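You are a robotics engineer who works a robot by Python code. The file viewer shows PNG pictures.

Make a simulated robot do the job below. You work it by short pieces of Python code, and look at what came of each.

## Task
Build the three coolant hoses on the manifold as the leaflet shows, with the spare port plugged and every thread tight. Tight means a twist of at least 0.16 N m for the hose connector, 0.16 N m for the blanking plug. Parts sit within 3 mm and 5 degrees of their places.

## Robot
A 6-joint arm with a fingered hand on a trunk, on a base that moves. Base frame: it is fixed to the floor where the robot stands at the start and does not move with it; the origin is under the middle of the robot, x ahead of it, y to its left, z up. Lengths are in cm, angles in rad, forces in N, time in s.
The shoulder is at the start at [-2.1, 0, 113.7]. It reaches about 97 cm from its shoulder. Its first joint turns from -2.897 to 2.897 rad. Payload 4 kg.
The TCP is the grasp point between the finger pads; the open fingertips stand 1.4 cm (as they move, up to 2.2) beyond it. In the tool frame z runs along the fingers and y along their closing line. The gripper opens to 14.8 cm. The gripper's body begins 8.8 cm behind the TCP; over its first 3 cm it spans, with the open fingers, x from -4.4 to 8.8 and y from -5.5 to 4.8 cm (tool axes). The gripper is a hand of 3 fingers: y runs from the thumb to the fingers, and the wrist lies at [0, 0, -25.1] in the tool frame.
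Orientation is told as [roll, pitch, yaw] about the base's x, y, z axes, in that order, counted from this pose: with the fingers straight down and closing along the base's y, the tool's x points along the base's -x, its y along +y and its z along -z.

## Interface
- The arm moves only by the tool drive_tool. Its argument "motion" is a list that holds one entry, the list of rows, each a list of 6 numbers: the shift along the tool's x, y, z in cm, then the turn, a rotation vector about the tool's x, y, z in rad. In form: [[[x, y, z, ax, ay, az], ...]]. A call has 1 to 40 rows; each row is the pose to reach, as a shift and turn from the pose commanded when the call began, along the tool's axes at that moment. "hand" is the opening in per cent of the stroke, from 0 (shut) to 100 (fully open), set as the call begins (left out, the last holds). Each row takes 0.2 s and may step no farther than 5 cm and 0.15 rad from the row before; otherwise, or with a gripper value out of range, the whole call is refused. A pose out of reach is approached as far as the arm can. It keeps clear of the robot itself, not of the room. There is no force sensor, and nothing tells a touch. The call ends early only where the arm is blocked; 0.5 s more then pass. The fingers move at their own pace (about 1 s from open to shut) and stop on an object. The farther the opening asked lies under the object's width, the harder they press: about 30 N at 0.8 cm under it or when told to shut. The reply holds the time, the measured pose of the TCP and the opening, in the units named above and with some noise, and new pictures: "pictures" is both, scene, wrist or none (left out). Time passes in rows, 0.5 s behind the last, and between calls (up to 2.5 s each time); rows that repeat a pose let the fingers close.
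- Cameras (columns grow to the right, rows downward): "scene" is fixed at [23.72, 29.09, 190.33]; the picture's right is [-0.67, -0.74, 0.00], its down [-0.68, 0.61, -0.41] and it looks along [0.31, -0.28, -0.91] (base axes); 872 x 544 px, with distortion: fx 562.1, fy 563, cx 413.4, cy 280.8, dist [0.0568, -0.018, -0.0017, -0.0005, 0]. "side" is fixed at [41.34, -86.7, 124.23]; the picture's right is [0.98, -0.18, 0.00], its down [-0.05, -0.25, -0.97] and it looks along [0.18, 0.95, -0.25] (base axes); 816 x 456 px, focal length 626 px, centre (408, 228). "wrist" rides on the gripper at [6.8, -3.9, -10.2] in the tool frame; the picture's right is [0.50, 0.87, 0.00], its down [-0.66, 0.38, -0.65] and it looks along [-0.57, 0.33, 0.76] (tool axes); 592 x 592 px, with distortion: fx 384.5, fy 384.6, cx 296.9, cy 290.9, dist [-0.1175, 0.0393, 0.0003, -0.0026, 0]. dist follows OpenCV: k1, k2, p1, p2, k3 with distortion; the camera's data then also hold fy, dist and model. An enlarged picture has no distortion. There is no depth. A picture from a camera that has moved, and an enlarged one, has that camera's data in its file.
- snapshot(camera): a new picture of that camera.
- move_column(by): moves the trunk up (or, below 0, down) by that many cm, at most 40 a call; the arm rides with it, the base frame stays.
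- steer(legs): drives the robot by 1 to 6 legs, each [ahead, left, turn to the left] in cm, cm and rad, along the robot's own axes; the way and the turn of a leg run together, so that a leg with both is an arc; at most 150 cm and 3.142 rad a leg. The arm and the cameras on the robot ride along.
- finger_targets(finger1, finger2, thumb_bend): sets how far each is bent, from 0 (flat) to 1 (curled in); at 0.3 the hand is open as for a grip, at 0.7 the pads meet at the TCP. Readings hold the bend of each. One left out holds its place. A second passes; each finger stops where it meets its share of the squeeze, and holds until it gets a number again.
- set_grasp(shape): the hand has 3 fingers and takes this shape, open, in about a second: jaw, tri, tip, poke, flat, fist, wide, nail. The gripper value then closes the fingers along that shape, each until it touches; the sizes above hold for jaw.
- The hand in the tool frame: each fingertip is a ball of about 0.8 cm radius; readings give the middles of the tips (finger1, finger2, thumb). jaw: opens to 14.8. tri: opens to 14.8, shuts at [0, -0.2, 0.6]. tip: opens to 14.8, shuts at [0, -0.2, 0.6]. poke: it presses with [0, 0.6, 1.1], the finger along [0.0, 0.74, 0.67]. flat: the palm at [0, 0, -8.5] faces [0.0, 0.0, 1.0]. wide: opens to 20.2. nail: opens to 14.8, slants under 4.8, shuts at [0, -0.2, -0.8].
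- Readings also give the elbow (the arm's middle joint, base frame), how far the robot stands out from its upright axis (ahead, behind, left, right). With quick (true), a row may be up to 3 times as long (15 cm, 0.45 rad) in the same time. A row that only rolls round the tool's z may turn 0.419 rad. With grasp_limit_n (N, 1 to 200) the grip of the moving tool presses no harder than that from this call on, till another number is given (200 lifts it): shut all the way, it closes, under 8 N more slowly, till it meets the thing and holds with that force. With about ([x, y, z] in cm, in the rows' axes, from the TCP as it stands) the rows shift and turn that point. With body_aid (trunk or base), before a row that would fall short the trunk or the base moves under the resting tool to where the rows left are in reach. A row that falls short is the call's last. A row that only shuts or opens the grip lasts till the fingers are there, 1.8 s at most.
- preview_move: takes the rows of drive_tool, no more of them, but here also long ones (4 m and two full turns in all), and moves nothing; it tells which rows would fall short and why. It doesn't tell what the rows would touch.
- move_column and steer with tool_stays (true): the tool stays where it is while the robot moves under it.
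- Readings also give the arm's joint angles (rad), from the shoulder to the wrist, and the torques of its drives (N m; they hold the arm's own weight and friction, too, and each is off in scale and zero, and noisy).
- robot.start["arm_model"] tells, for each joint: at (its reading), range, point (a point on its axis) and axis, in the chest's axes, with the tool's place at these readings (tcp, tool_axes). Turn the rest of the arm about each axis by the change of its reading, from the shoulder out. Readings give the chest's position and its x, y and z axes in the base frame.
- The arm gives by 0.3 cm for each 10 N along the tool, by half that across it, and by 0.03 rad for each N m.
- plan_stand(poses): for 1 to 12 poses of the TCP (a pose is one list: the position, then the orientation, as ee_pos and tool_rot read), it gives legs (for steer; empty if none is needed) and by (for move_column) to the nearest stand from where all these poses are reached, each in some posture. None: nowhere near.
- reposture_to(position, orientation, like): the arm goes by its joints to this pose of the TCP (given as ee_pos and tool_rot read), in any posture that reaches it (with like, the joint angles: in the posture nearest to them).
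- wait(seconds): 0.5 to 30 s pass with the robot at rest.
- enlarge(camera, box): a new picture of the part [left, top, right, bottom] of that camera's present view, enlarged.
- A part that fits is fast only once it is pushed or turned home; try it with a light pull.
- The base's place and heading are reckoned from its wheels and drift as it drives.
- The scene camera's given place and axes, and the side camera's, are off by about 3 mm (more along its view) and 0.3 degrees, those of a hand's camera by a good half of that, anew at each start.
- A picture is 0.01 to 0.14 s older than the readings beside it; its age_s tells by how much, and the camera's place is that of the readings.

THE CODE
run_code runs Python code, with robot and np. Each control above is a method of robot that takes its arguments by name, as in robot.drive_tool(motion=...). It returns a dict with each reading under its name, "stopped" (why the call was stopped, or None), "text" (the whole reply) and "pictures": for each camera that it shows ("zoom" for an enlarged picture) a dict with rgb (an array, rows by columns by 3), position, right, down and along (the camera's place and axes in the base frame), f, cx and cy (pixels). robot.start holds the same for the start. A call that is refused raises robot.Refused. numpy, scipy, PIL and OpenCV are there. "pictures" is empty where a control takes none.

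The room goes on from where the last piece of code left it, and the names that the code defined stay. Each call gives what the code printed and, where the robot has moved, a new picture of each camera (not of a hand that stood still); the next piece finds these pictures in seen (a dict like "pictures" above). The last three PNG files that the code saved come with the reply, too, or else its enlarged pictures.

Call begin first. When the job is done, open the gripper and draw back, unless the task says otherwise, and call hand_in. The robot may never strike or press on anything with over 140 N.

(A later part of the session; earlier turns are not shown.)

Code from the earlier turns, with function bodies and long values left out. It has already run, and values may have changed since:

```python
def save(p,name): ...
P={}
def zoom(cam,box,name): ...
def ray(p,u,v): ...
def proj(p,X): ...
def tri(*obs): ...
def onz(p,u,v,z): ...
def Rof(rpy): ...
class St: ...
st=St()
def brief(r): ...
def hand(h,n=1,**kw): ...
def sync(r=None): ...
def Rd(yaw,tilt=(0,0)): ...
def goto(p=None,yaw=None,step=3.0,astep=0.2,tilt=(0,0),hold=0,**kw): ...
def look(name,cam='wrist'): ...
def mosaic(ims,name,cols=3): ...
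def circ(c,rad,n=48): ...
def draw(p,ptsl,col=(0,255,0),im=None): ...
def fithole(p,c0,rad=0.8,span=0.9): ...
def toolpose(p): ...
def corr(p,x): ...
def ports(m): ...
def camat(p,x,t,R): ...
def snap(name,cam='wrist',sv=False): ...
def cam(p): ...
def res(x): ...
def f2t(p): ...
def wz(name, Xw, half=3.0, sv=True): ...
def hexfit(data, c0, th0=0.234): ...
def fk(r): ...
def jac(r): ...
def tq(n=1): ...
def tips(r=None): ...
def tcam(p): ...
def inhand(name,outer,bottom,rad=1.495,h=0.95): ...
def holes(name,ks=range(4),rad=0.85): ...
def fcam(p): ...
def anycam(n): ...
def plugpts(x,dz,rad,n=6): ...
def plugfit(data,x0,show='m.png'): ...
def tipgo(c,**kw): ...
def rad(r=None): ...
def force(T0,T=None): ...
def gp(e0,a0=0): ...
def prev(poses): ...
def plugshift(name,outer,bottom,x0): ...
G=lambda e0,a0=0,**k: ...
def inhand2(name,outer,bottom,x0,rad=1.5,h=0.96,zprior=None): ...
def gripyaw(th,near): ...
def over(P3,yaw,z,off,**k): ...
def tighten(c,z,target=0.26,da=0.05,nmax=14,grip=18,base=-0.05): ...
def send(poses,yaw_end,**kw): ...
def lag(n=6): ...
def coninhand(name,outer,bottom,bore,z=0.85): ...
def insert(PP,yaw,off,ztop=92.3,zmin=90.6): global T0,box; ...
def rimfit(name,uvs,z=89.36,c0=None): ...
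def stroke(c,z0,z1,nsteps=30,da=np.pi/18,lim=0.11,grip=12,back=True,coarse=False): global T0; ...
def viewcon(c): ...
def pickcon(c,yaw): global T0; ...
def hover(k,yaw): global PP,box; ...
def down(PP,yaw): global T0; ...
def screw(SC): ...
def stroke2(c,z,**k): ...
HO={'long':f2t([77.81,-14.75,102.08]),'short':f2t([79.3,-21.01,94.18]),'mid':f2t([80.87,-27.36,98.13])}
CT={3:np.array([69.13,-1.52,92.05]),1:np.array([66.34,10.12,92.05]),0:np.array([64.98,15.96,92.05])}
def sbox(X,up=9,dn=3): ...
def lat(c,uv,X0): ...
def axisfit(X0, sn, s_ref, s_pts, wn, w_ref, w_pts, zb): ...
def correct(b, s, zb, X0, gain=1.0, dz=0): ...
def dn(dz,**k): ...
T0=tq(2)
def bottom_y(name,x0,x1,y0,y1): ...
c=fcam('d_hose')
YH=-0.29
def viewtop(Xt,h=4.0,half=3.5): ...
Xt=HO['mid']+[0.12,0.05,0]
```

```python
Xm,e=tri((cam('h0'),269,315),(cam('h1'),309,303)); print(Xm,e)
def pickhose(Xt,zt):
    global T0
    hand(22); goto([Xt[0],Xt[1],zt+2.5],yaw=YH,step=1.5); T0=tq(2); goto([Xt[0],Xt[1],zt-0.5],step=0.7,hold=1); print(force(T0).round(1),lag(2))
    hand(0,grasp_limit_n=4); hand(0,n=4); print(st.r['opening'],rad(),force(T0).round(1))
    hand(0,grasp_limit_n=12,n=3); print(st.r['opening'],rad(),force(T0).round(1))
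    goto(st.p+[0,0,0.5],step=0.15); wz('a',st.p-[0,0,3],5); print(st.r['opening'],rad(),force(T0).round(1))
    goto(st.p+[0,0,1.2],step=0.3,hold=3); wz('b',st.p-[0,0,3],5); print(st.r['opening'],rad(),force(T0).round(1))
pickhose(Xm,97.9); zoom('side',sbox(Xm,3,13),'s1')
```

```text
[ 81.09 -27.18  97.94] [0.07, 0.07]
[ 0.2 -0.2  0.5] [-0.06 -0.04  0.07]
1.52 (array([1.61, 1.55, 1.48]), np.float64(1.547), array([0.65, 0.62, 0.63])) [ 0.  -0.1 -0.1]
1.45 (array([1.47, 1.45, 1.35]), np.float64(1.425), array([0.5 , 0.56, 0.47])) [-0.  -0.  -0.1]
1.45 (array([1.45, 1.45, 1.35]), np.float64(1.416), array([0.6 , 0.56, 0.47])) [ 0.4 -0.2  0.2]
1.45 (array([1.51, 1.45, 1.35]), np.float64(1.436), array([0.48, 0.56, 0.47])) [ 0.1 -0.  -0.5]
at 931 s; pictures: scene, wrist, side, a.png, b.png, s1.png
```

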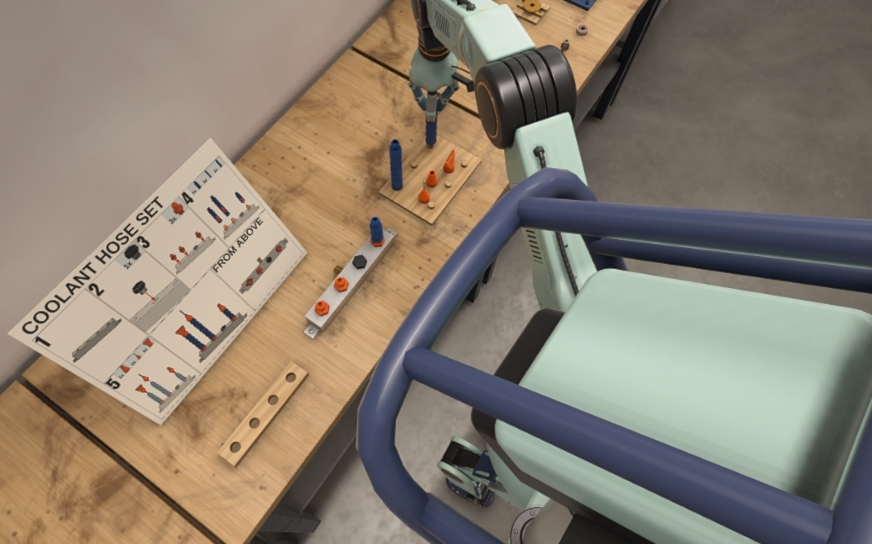

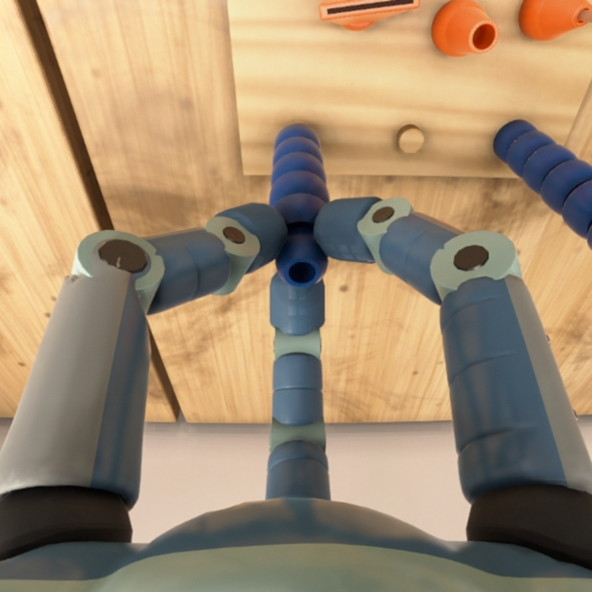

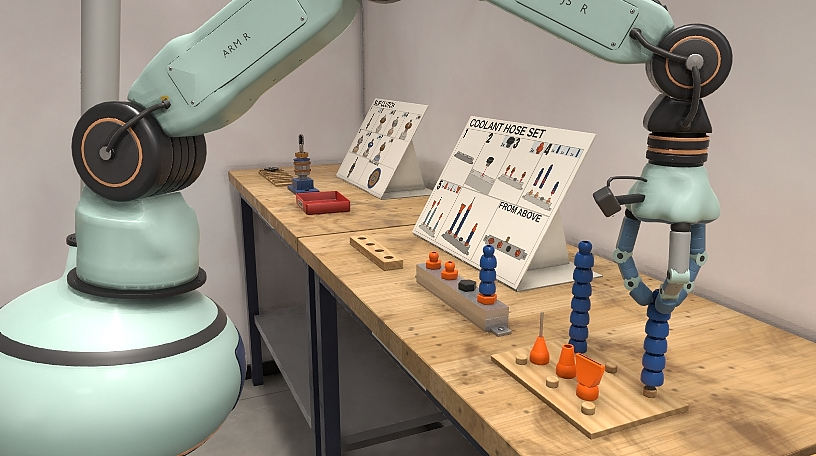

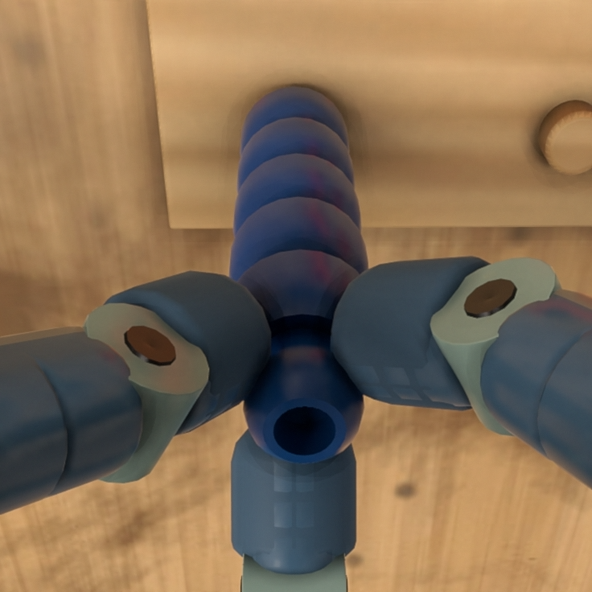

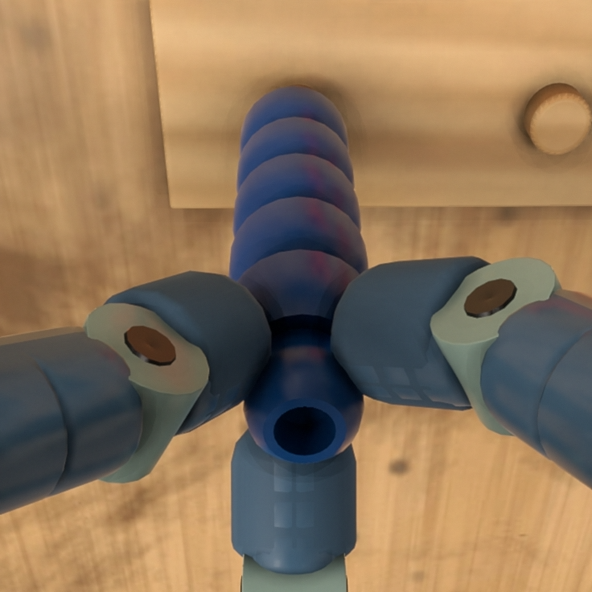

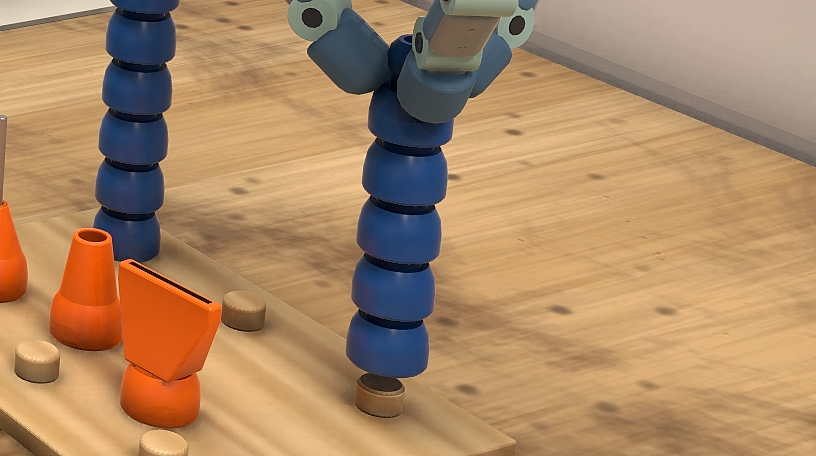

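```python
goto([st.p[0],st.p[1],115],step=1.5); print(st.r['ee_pos'],rad())
goto([CT[0][0],CT[0][1],115],step=2); goto([CT[0][0],CT[0][1],106],step=1.5); goto([CT[0][0],CT[0][1],104.1],step=0.6,hold=2); print(brief(st.r),rad(),lag(2))
zoom('side',sbox(CT[0],12,2.5),'s1'); wz('b',CT[0]+[0,0,6],5.0)
```

```text
[81.14, -27.03, 115.28] (array([1.51, 1.45, 1.35]), np.float64(1.436), array([0.48, 0.56, 0.47]))
t=942.1 pos=[64.92, 16.06, 103.96] rot=[-0.001, -0.001, -0.288] open=1.48 q=[-0.194, 0.243, 0.0, 1.873, -0.033, 0.909, -0.815] tq=[-1.35, -16.04, -0.07, -6.4, 0.05, -0.16, -0.06] stop=None (array([1.51, 1.48, 1.35]), np.float64(1.446), array([0.48, 0.53, 0.47])) [-0.05  0.02 -0.16]
at 942 s; pictures: scene, wrist, side, s1.png, b.png
```

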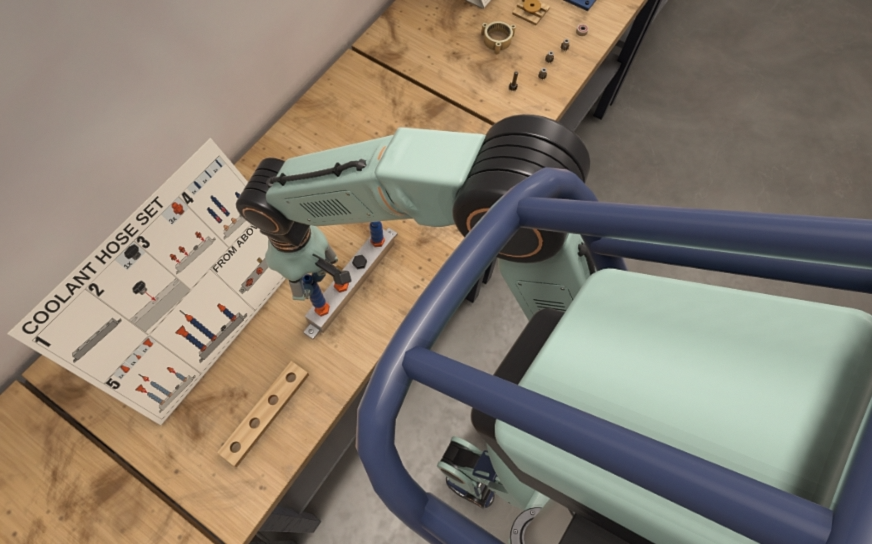

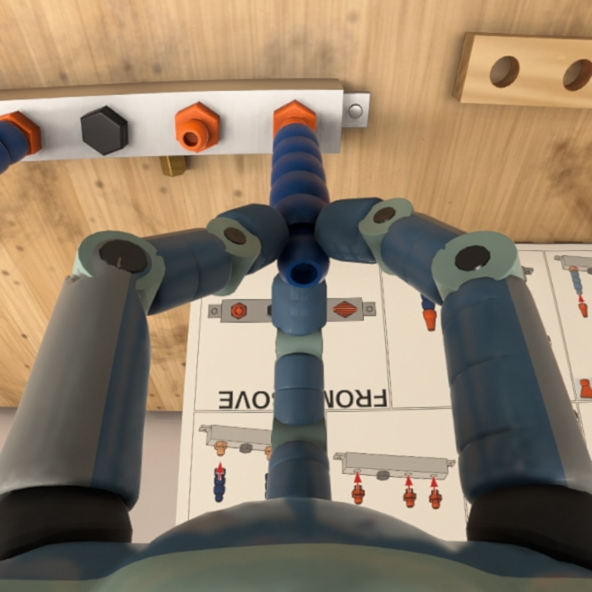

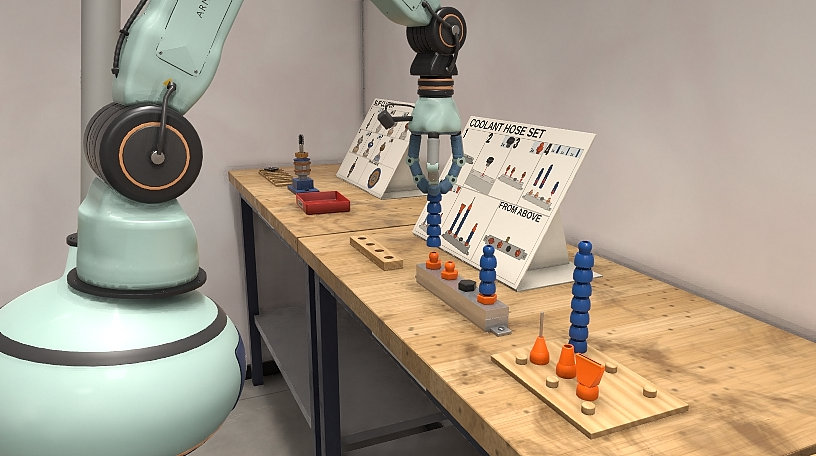

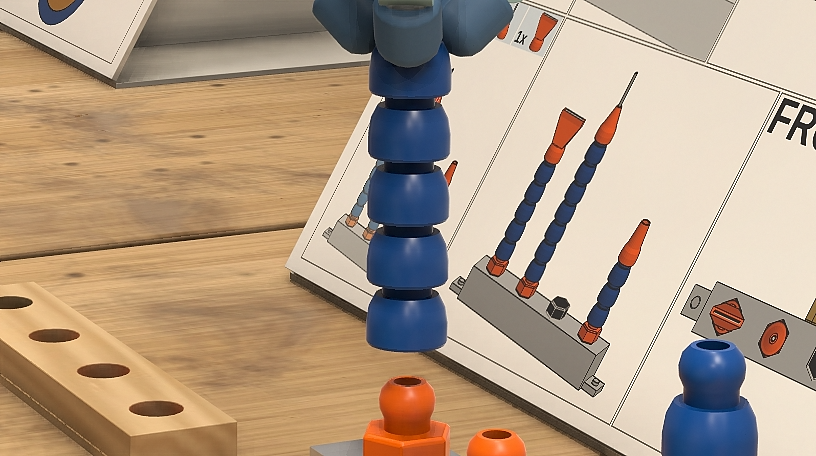

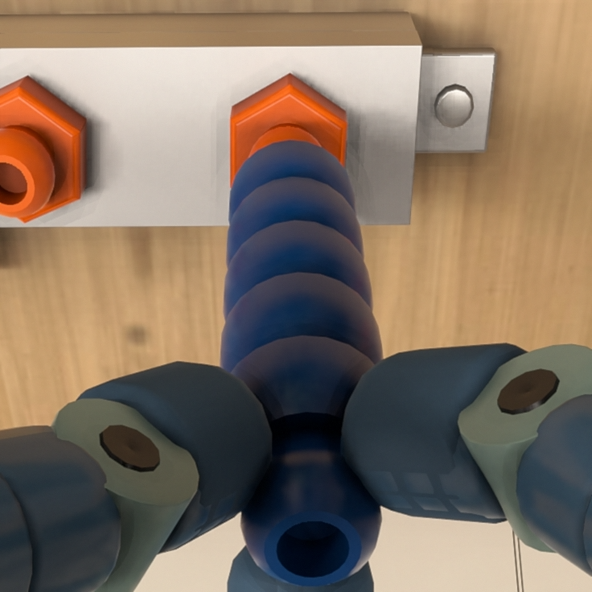

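```python
b,s=axisfit(CT[0],'s1',(407,402),[(407,337),(407.5,274),(408.5,210),(409.5,145),(410,80)],'b',(287,160),[(292.5,200),(295,245),(298,295),(313,549)],93.3)
save(P['s1'],'s1.png'); save(P['b'],'b.png')
```

```text
ref 0.13 91.34 pts [[0.15, 93.48], [0.15, 95.52], [0.14, 97.58], [0.14, 99.65], [0.14, 101.7]]
 ref -0.12 90.67 pts [[-0.0, 93.12], [0.03, 95.45], [0.07, 97.61], [0.2, 104.66]]
offset [0.002 0.119] slope [0.0061 0.0195]
at 942 s; pictures: s1.png, b.png
```

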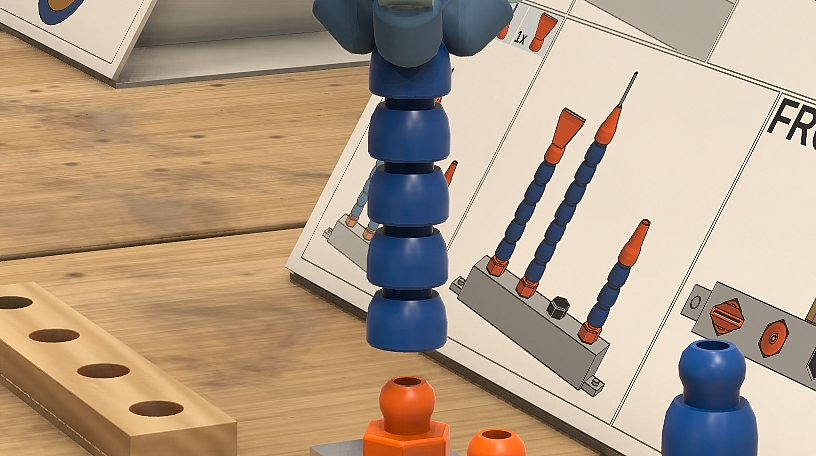

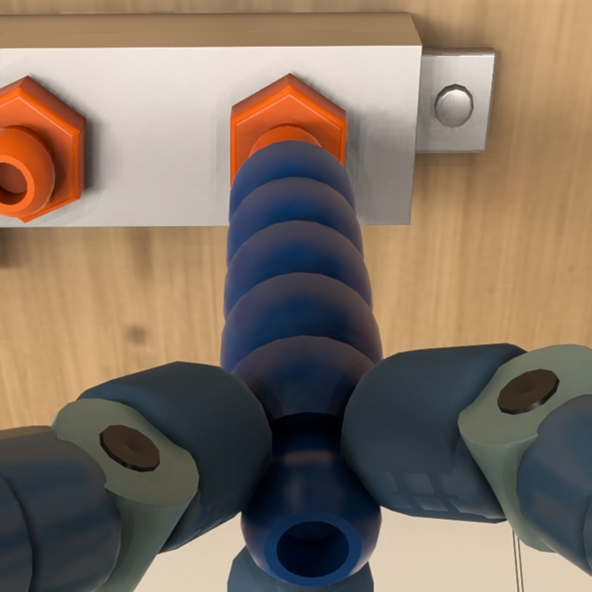

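```python
r=correct(b,s,93.3,CT[0],dz=-0.5); print(st.p,st.tilt,lag(2))
P['s2']=zoom('side',sbox(CT[0],up=12,dn=2.5),'s2'); wz('b',st.p-[0,0,4.5],6);
print(P['s2'].keys() if P['s2'] is not None else None)
```

```text
[ 64.91204658  15.63013563 103.59540502] [ 0.01951498 -0.00612294] [-0.09  0.06 -0.1 ]
dict_keys(['position', 'right', 'down', 'along', 'f', 'cx', 'cy', 'age_s', 'rgb'])
at 943 s; pictures: scene, wrist, side, s2.png, b.png
```

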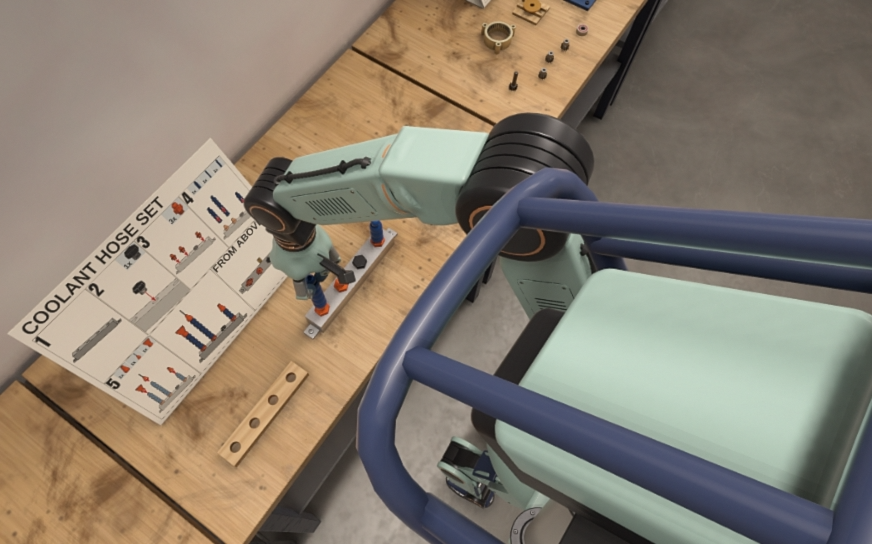

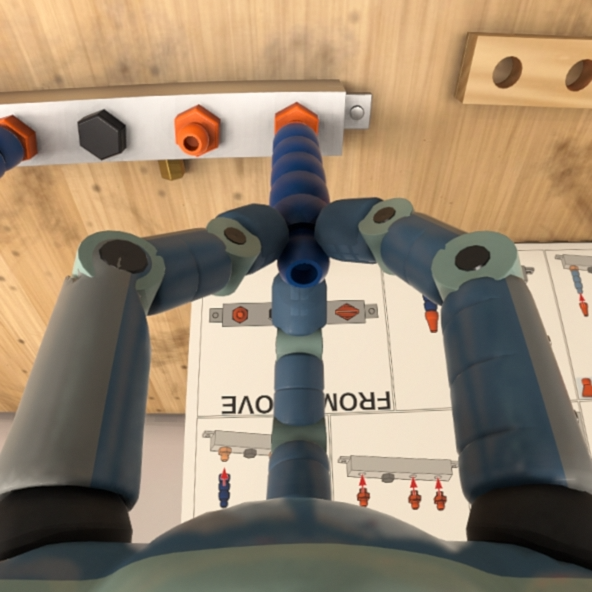

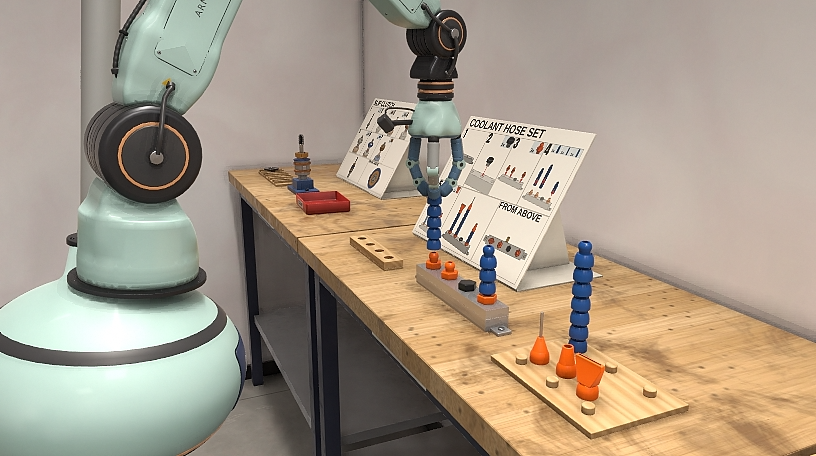

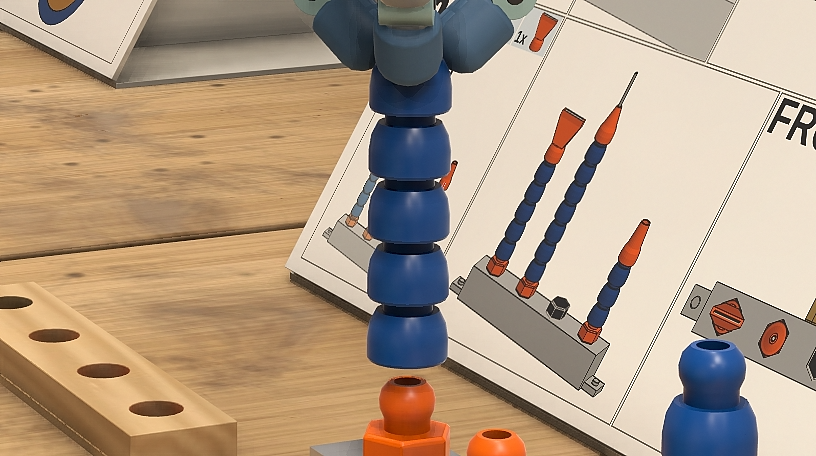

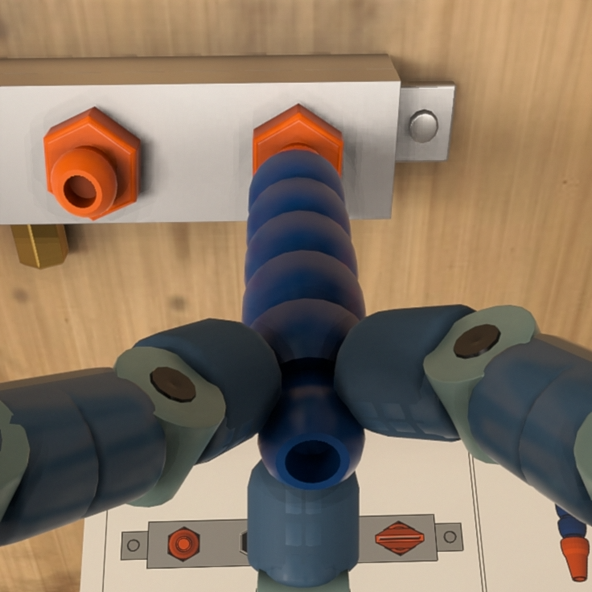

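```python
dn(0.4); T0=tq(2)
for i in range(20):
    dn(0.12); F=force(T0); print(round(st.p[2],2),F.round(1),round(st.r['opening'],2) if not isinstance(st.r['opening'],list) else st.r['opening'])
    if F[2]>6 or np.hypot(F[0],F[1])>5: break
P['s3']=zoom('side',sbox(CT[0],up=12,dn=2.5),'s3'); print(lag(2))
```

```text
103.08 [-0.2 -0.1  0.5] 1.42
102.96 [-0.1 -0.   0.3] 1.42
102.84 [-0.2 -0.2 -0.1] 1.42
102.72 [-0.2  0.   0.6] 1.42
102.6 [-0.1 -0.   0.4] 1.42
102.48 [0.1 0.  0.2] 1.43
102.36 [ 0.   0.1 -0.3] 1.43
102.24 [ 0.4  0.1 -0.9] 1.45
102.12 [-0.   0.   0.1] 1.46
102.0 [-0.   0.1 -0.3] 1.46
101.88 [-0.1  0.   0.3] 1.45
101.76 [ 0.1 -0.1  0.2] 1.45
101.64 [ 0.  -0.   0.4] 1.45
101.52 [0.5 0.1 0.2] 1.45
101.4 [-0.1  0.   2.6] 1.46
101.28 [-0.7 -0.6  6.5] 1.47
[-0.03  0.18  0.26]
at 952 s; pictures: scene, wrist, side, s3.png
```

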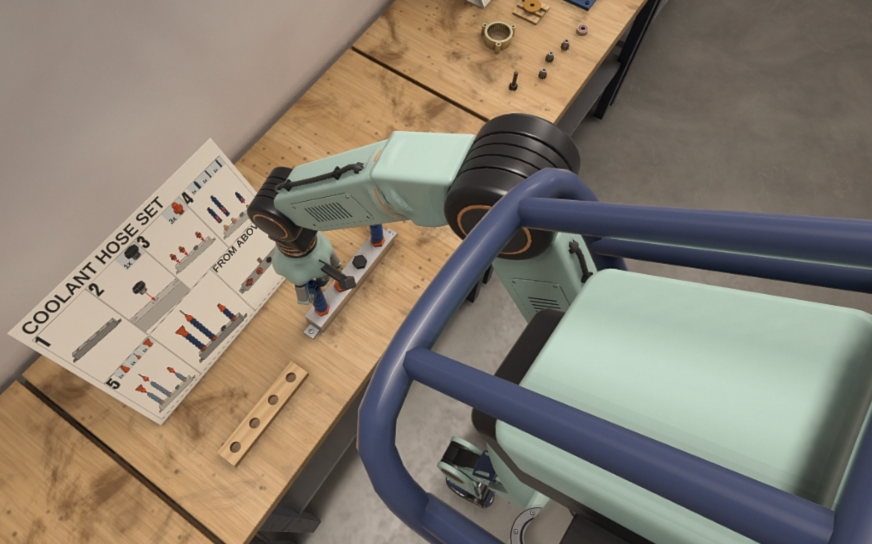

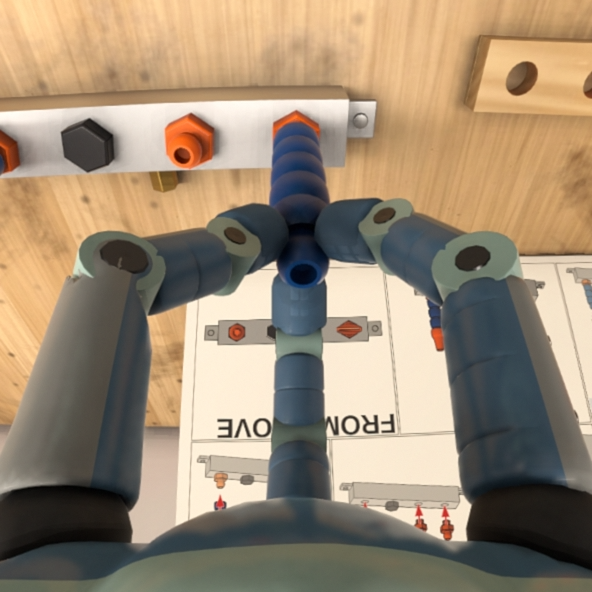

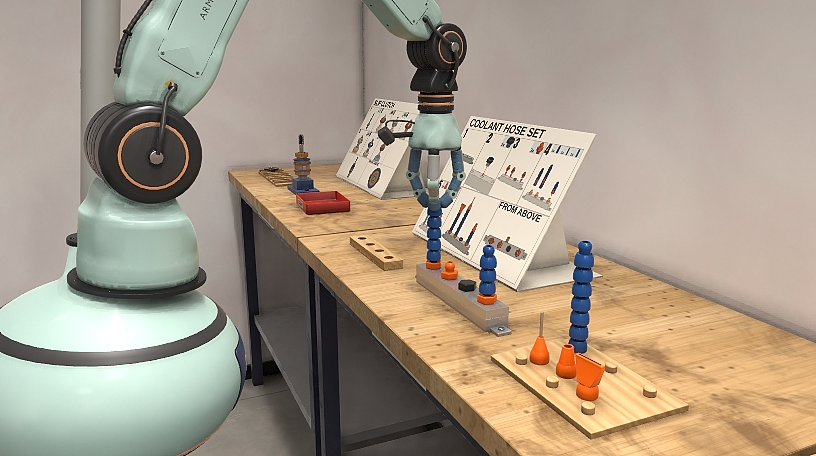

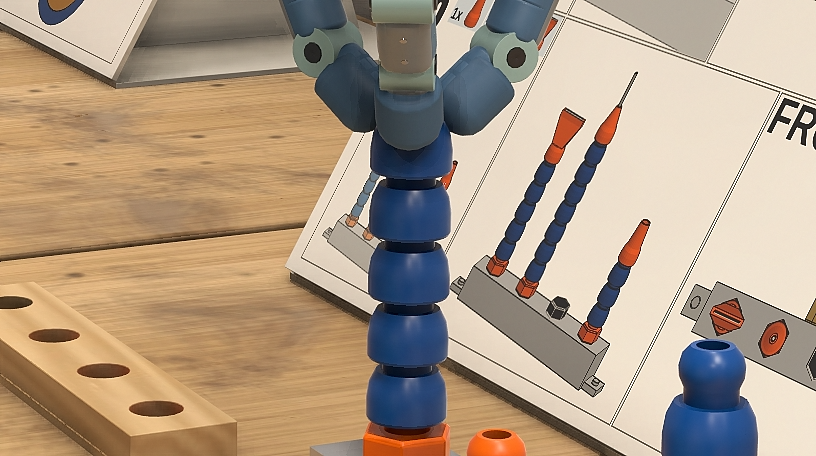

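```python
hand(0,grasp_limit_n=25,n=3); print(st.r['opening'],force(T0).round(1))
for i in range(8):
    dn(0.1); F=force(T0); print(round(st.p[2],2),F.round(1),st.r['opening'],lag(1))
    if F[2]>18 or np.hypot(F[0],F[1])>6: break
P['s4']=zoom('side',sbox(CT[0],up=4,dn=2.5),'s4')
for i in range(14):
    dn(-0.12); F=force(T0); print(round(st.p[2],2),F.round(1),st.r['opening'],lag(1))
    if F[2]<-6.5 or st.p[2]>102.0: break
P['s5']=zoom('side',sbox(CT[0],up=4,dn=2.5),'s5')
```

```text
1.49 [-0.5 -0.2  7. ]
101.18 [-0.5 -0.1  7.2] 1.48 [-0.07  0.15  0.42]
101.08 [-0.9 -0.1 11.7] 1.49 [-0.07  0.15  0.51]
100.98 [ 0.4  1.5 12.6] 1.48 [-0.    0.11  0.57]
100.88 [-0.6 -0.1 16. ] 1.49 [0.01 0.12 0.66]
100.78 [-1.3 -0.2 18.4] 1.49 [0.01 0.13 0.76]
100.9 [-0.7  0.2 16.7] 1.49 [0.01 0.13 0.64]
101.02 [-0.9  0.1 13.3] 1.49 [0.01 0.12 0.53]
101.14 [0.3 1.6 6.8] 1.48 [-0.    0.1   0.42]
101.26 [0.1 0.4 4.4] 1.48 [0.01 0.11 0.31]
101.38 [1.9 0.4 4.6] 1.48 [-0.03  0.11  0.18]
101.5 [0.6 0.3 3.3] 1.48 [-0.01  0.12  0.07]
101.62 [2.7 0.1 0.6] 1.48 [-0.05  0.11 -0.04]
101.74 [ 3.9  0.  -4. ] 1.49 [-0.07  0.03 -0.15]
101.86 [ 2.   0.5 -9.1] 1.49 [-0.05  0.03 -0.26]
at 958 s; pictures: scene, wrist, side, s4.png, s5.png
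```

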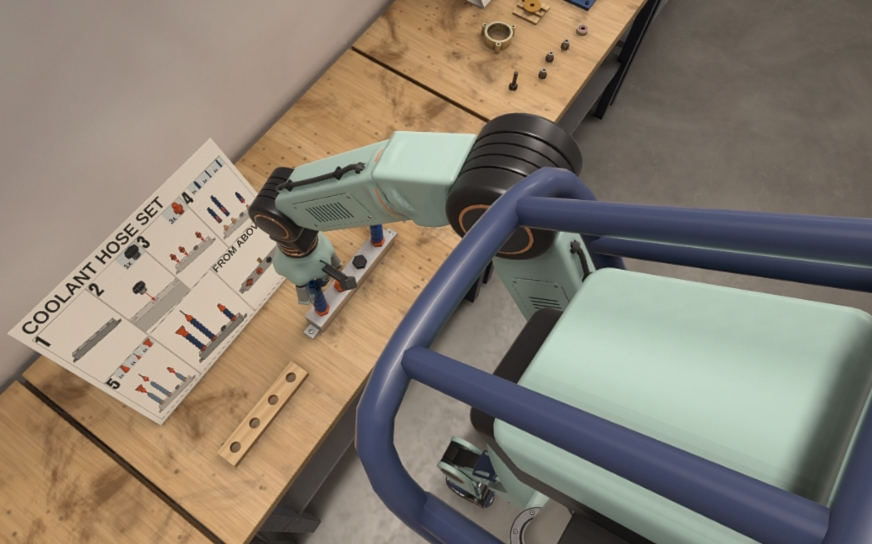

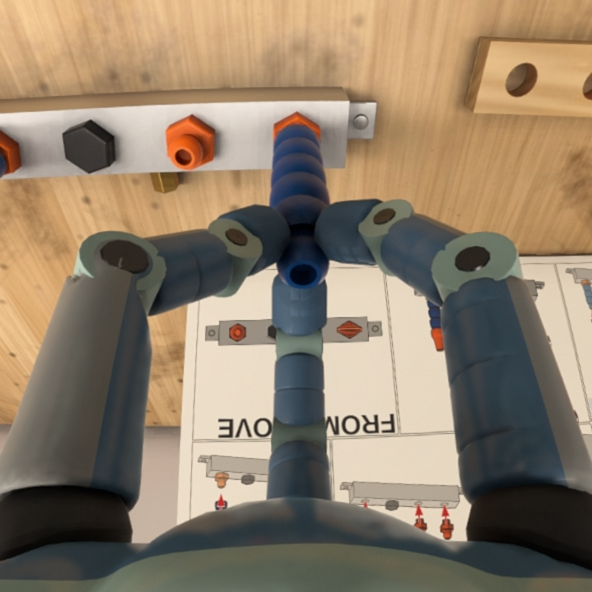

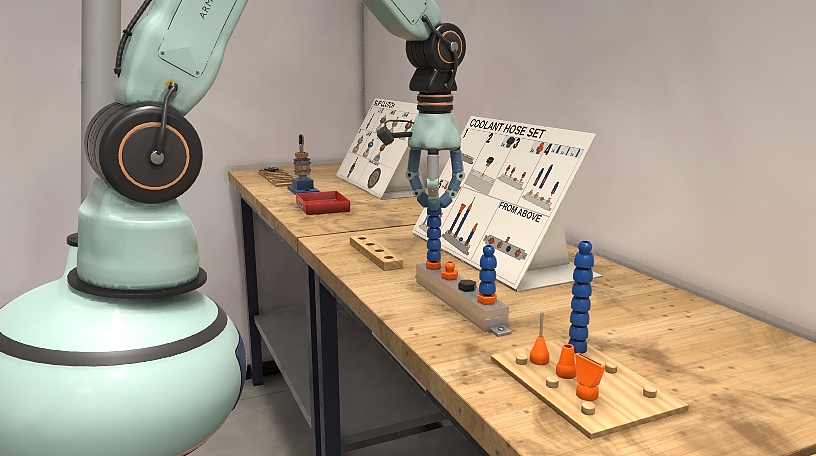

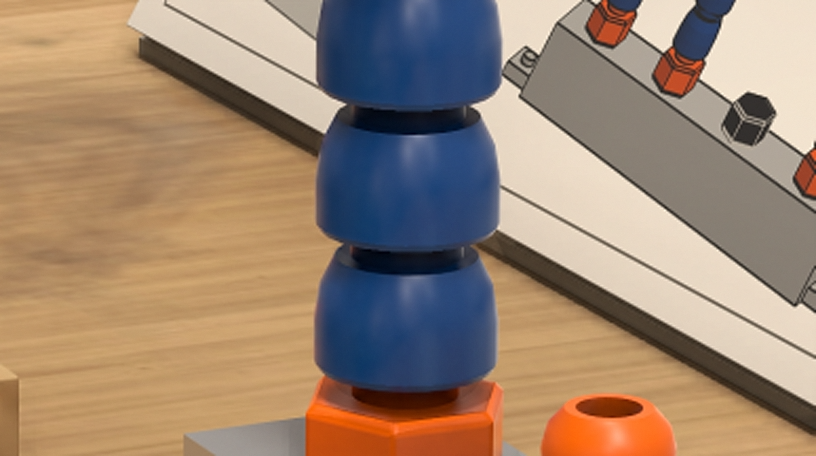

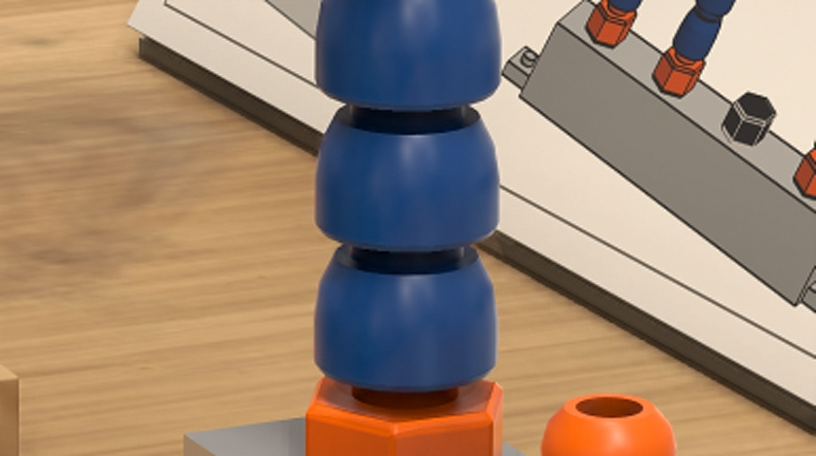

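```python
dn(0.28,hold=1); print(force(T0).round(1))
hand(0,grasp_limit_n=6,n=2); hand(22,n=2); dn(-4,step=0.8); st.tilt=np.zeros(2)
goto([st.p[0],st.p[1],108],step=1.5)
P['s6']=zoom('side',sbox(CT[0],up=12,dn=2.5),'s6')
XL=np.array([77.9,-14.45,101.85])
goto([XL[0],XL[1],108],step=2.5)
viewtop(XL)
```

```text
[ 1.9  1.4 -1.8]
lag [-0.    0.16  0.02]
at 972 s; pictures: scene, wrist, side, s6.png, h0.png, h1.png
```

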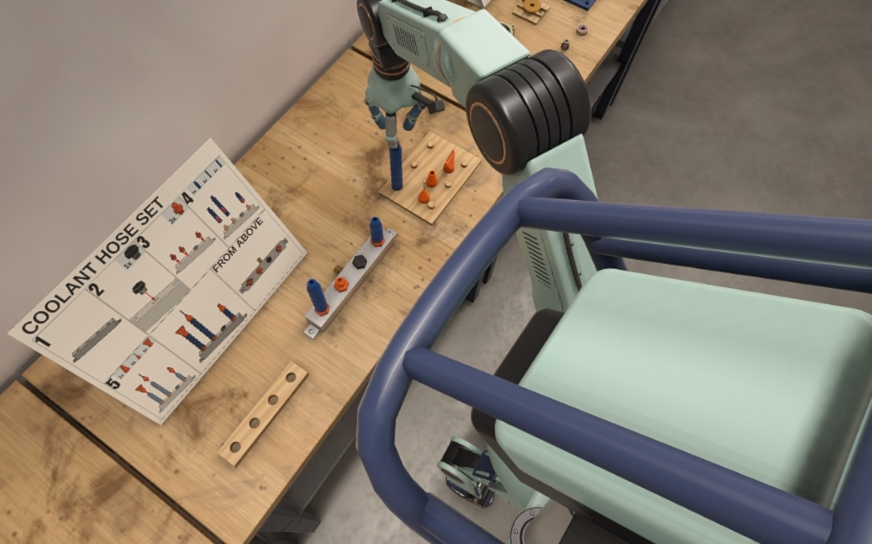

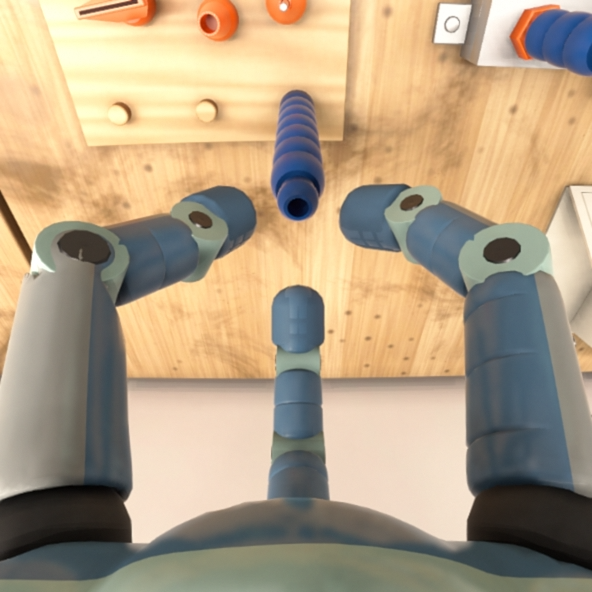

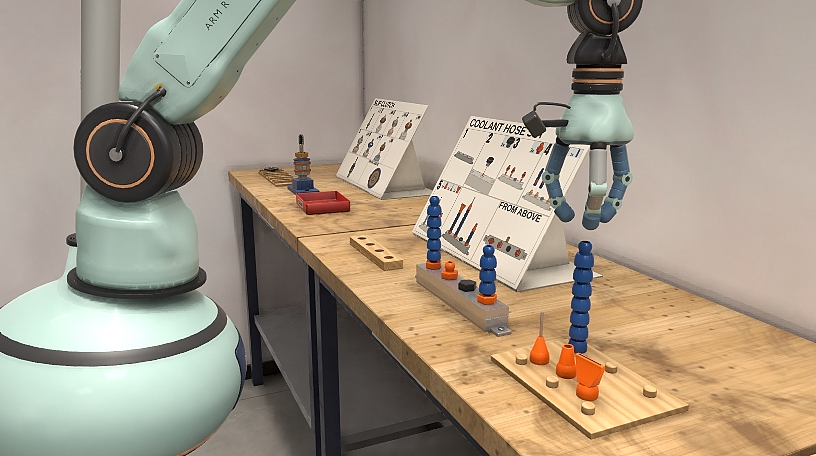

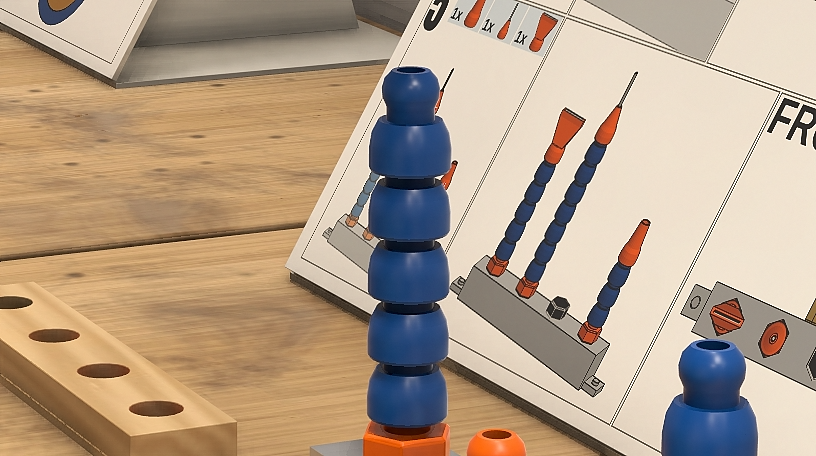

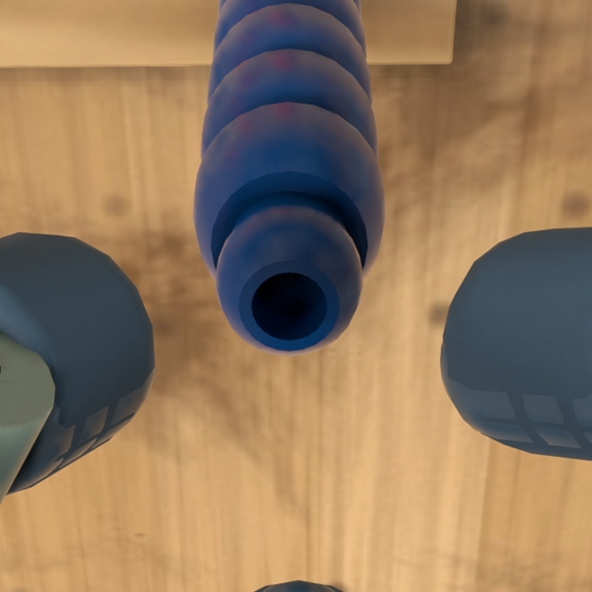

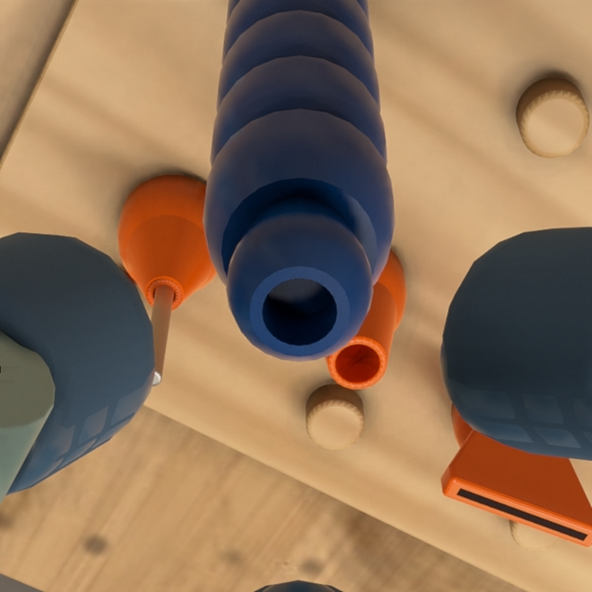

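```python
XL2=tri((cam('h0'),289,306),(cam('h1'),299.5,311.5)); print(XL2)
```

```text
(array([ 77.9 , -14.52, 101.99]), [0.0, 0.0])
at 972 s; pictures: none, as the robot has not moved
```

```python
pickhose(XL2[0],101.9)
P['s1']=zoom('side',[490,170,690,400],'s1')
```

```text
[ 0.   0.1 -0.8] [0.08 0.   0.  ]
1.28 (array([1.5 , 1.68, 1.39]), np.float64(1.525), array([0.6 , 0.61, 0.63])) [ 0.1 -0.2  0.2]
1.34 (array([1.5 , 1.52, 1.29]), np.float64(1.439), array([0.6 , 0.61, 0.51])) [ 0.2  0.2 -1.2]
1.35 (array([1.5 , 1.52, 1.29]), np.float64(1.439), array([0.6 , 0.61, 0.51])) [ 0.4  0.2 -2. ]
1.4 (array([1.5 , 1.53, 1.29]), np.float64(1.44), array([0.6 , 0.54, 0.51])) [-0.  -0.  -0.5]
at 981 s; pictures: scene, wrist, side, a.png, b.png, s1.png
```

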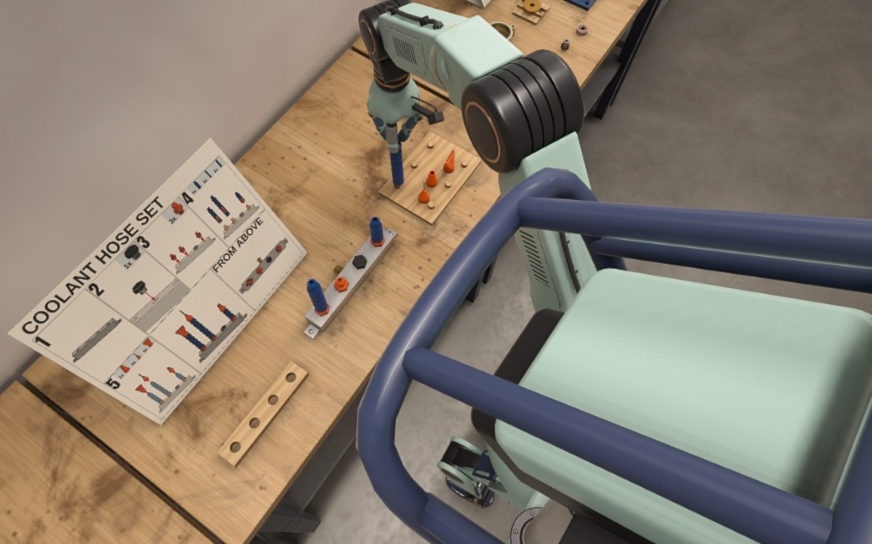

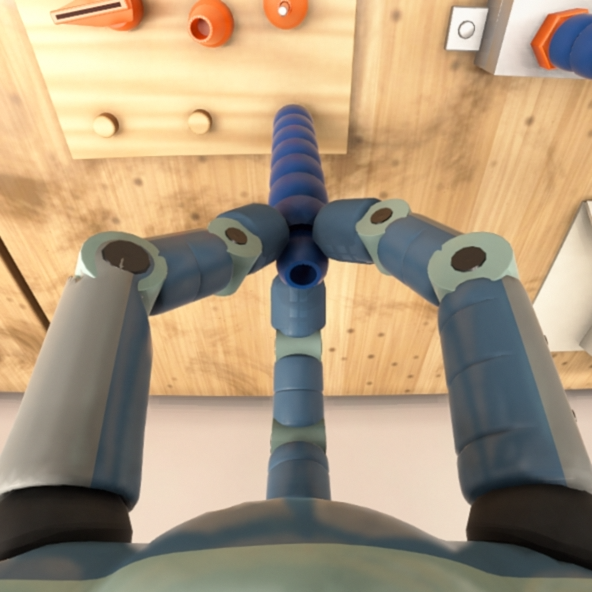

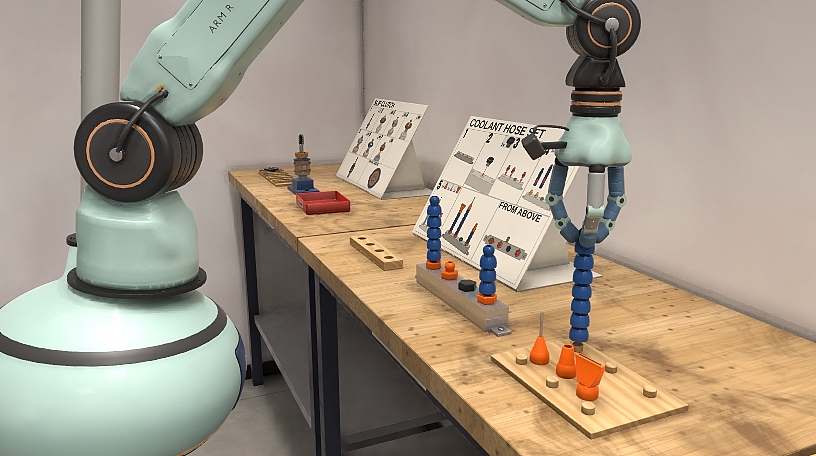

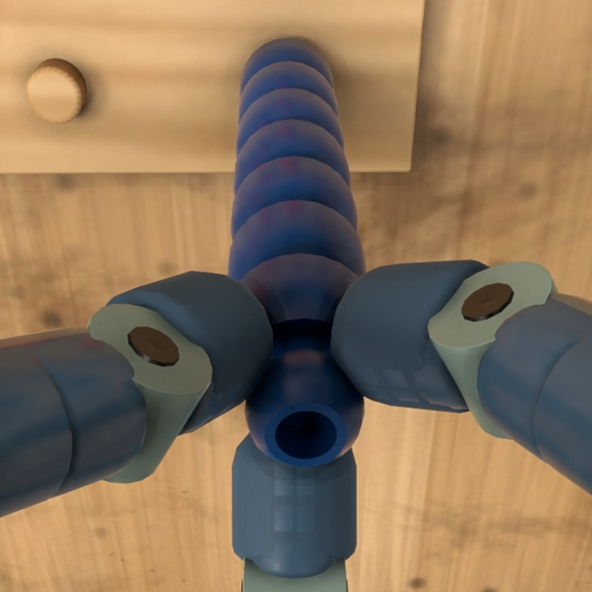

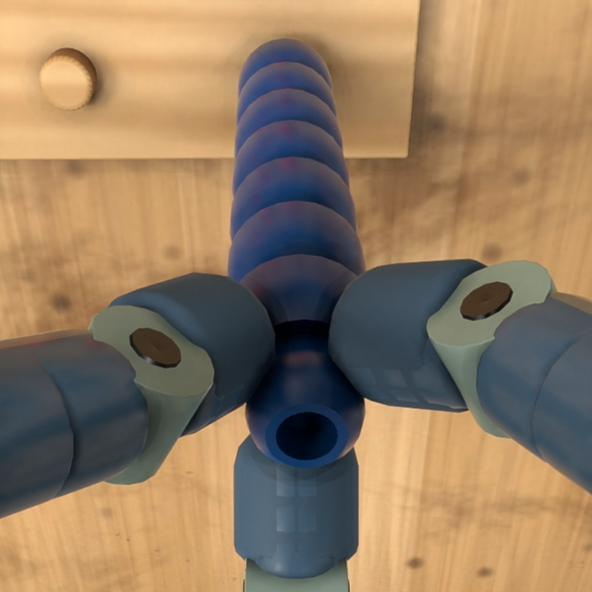

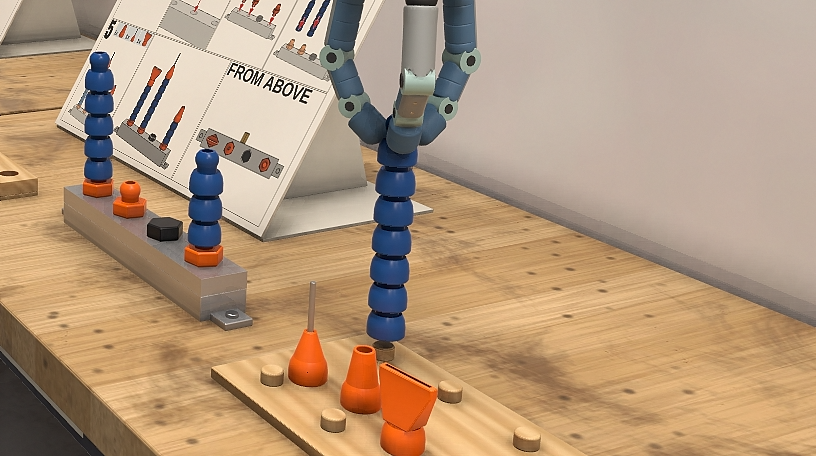

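```python
goto([st.p[0],st.p[1],116],step=1.2); print(st.r['opening'],st.r['stopped'])
goto([CT[1][0],CT[1][1],116],step=1.2); print(st.r['opening'],st.r['stopped'])
goto([CT[1][0],CT[1][1],108.0],step=1.0,hold=3); print(st.r['opening'],st.r['stopped'],lag(2))
P['s1']=zoom('side',sbox(CT[1],up=15,dn=2.5),'s1'); wz('b',st.p-[0,0,5],6);
```

```text
1.32 None
1.34 None
1.34 None [-0.12 -0.01  0.13]
at 991 s; pictures: scene, wrist, side, s1.png, b.png
```

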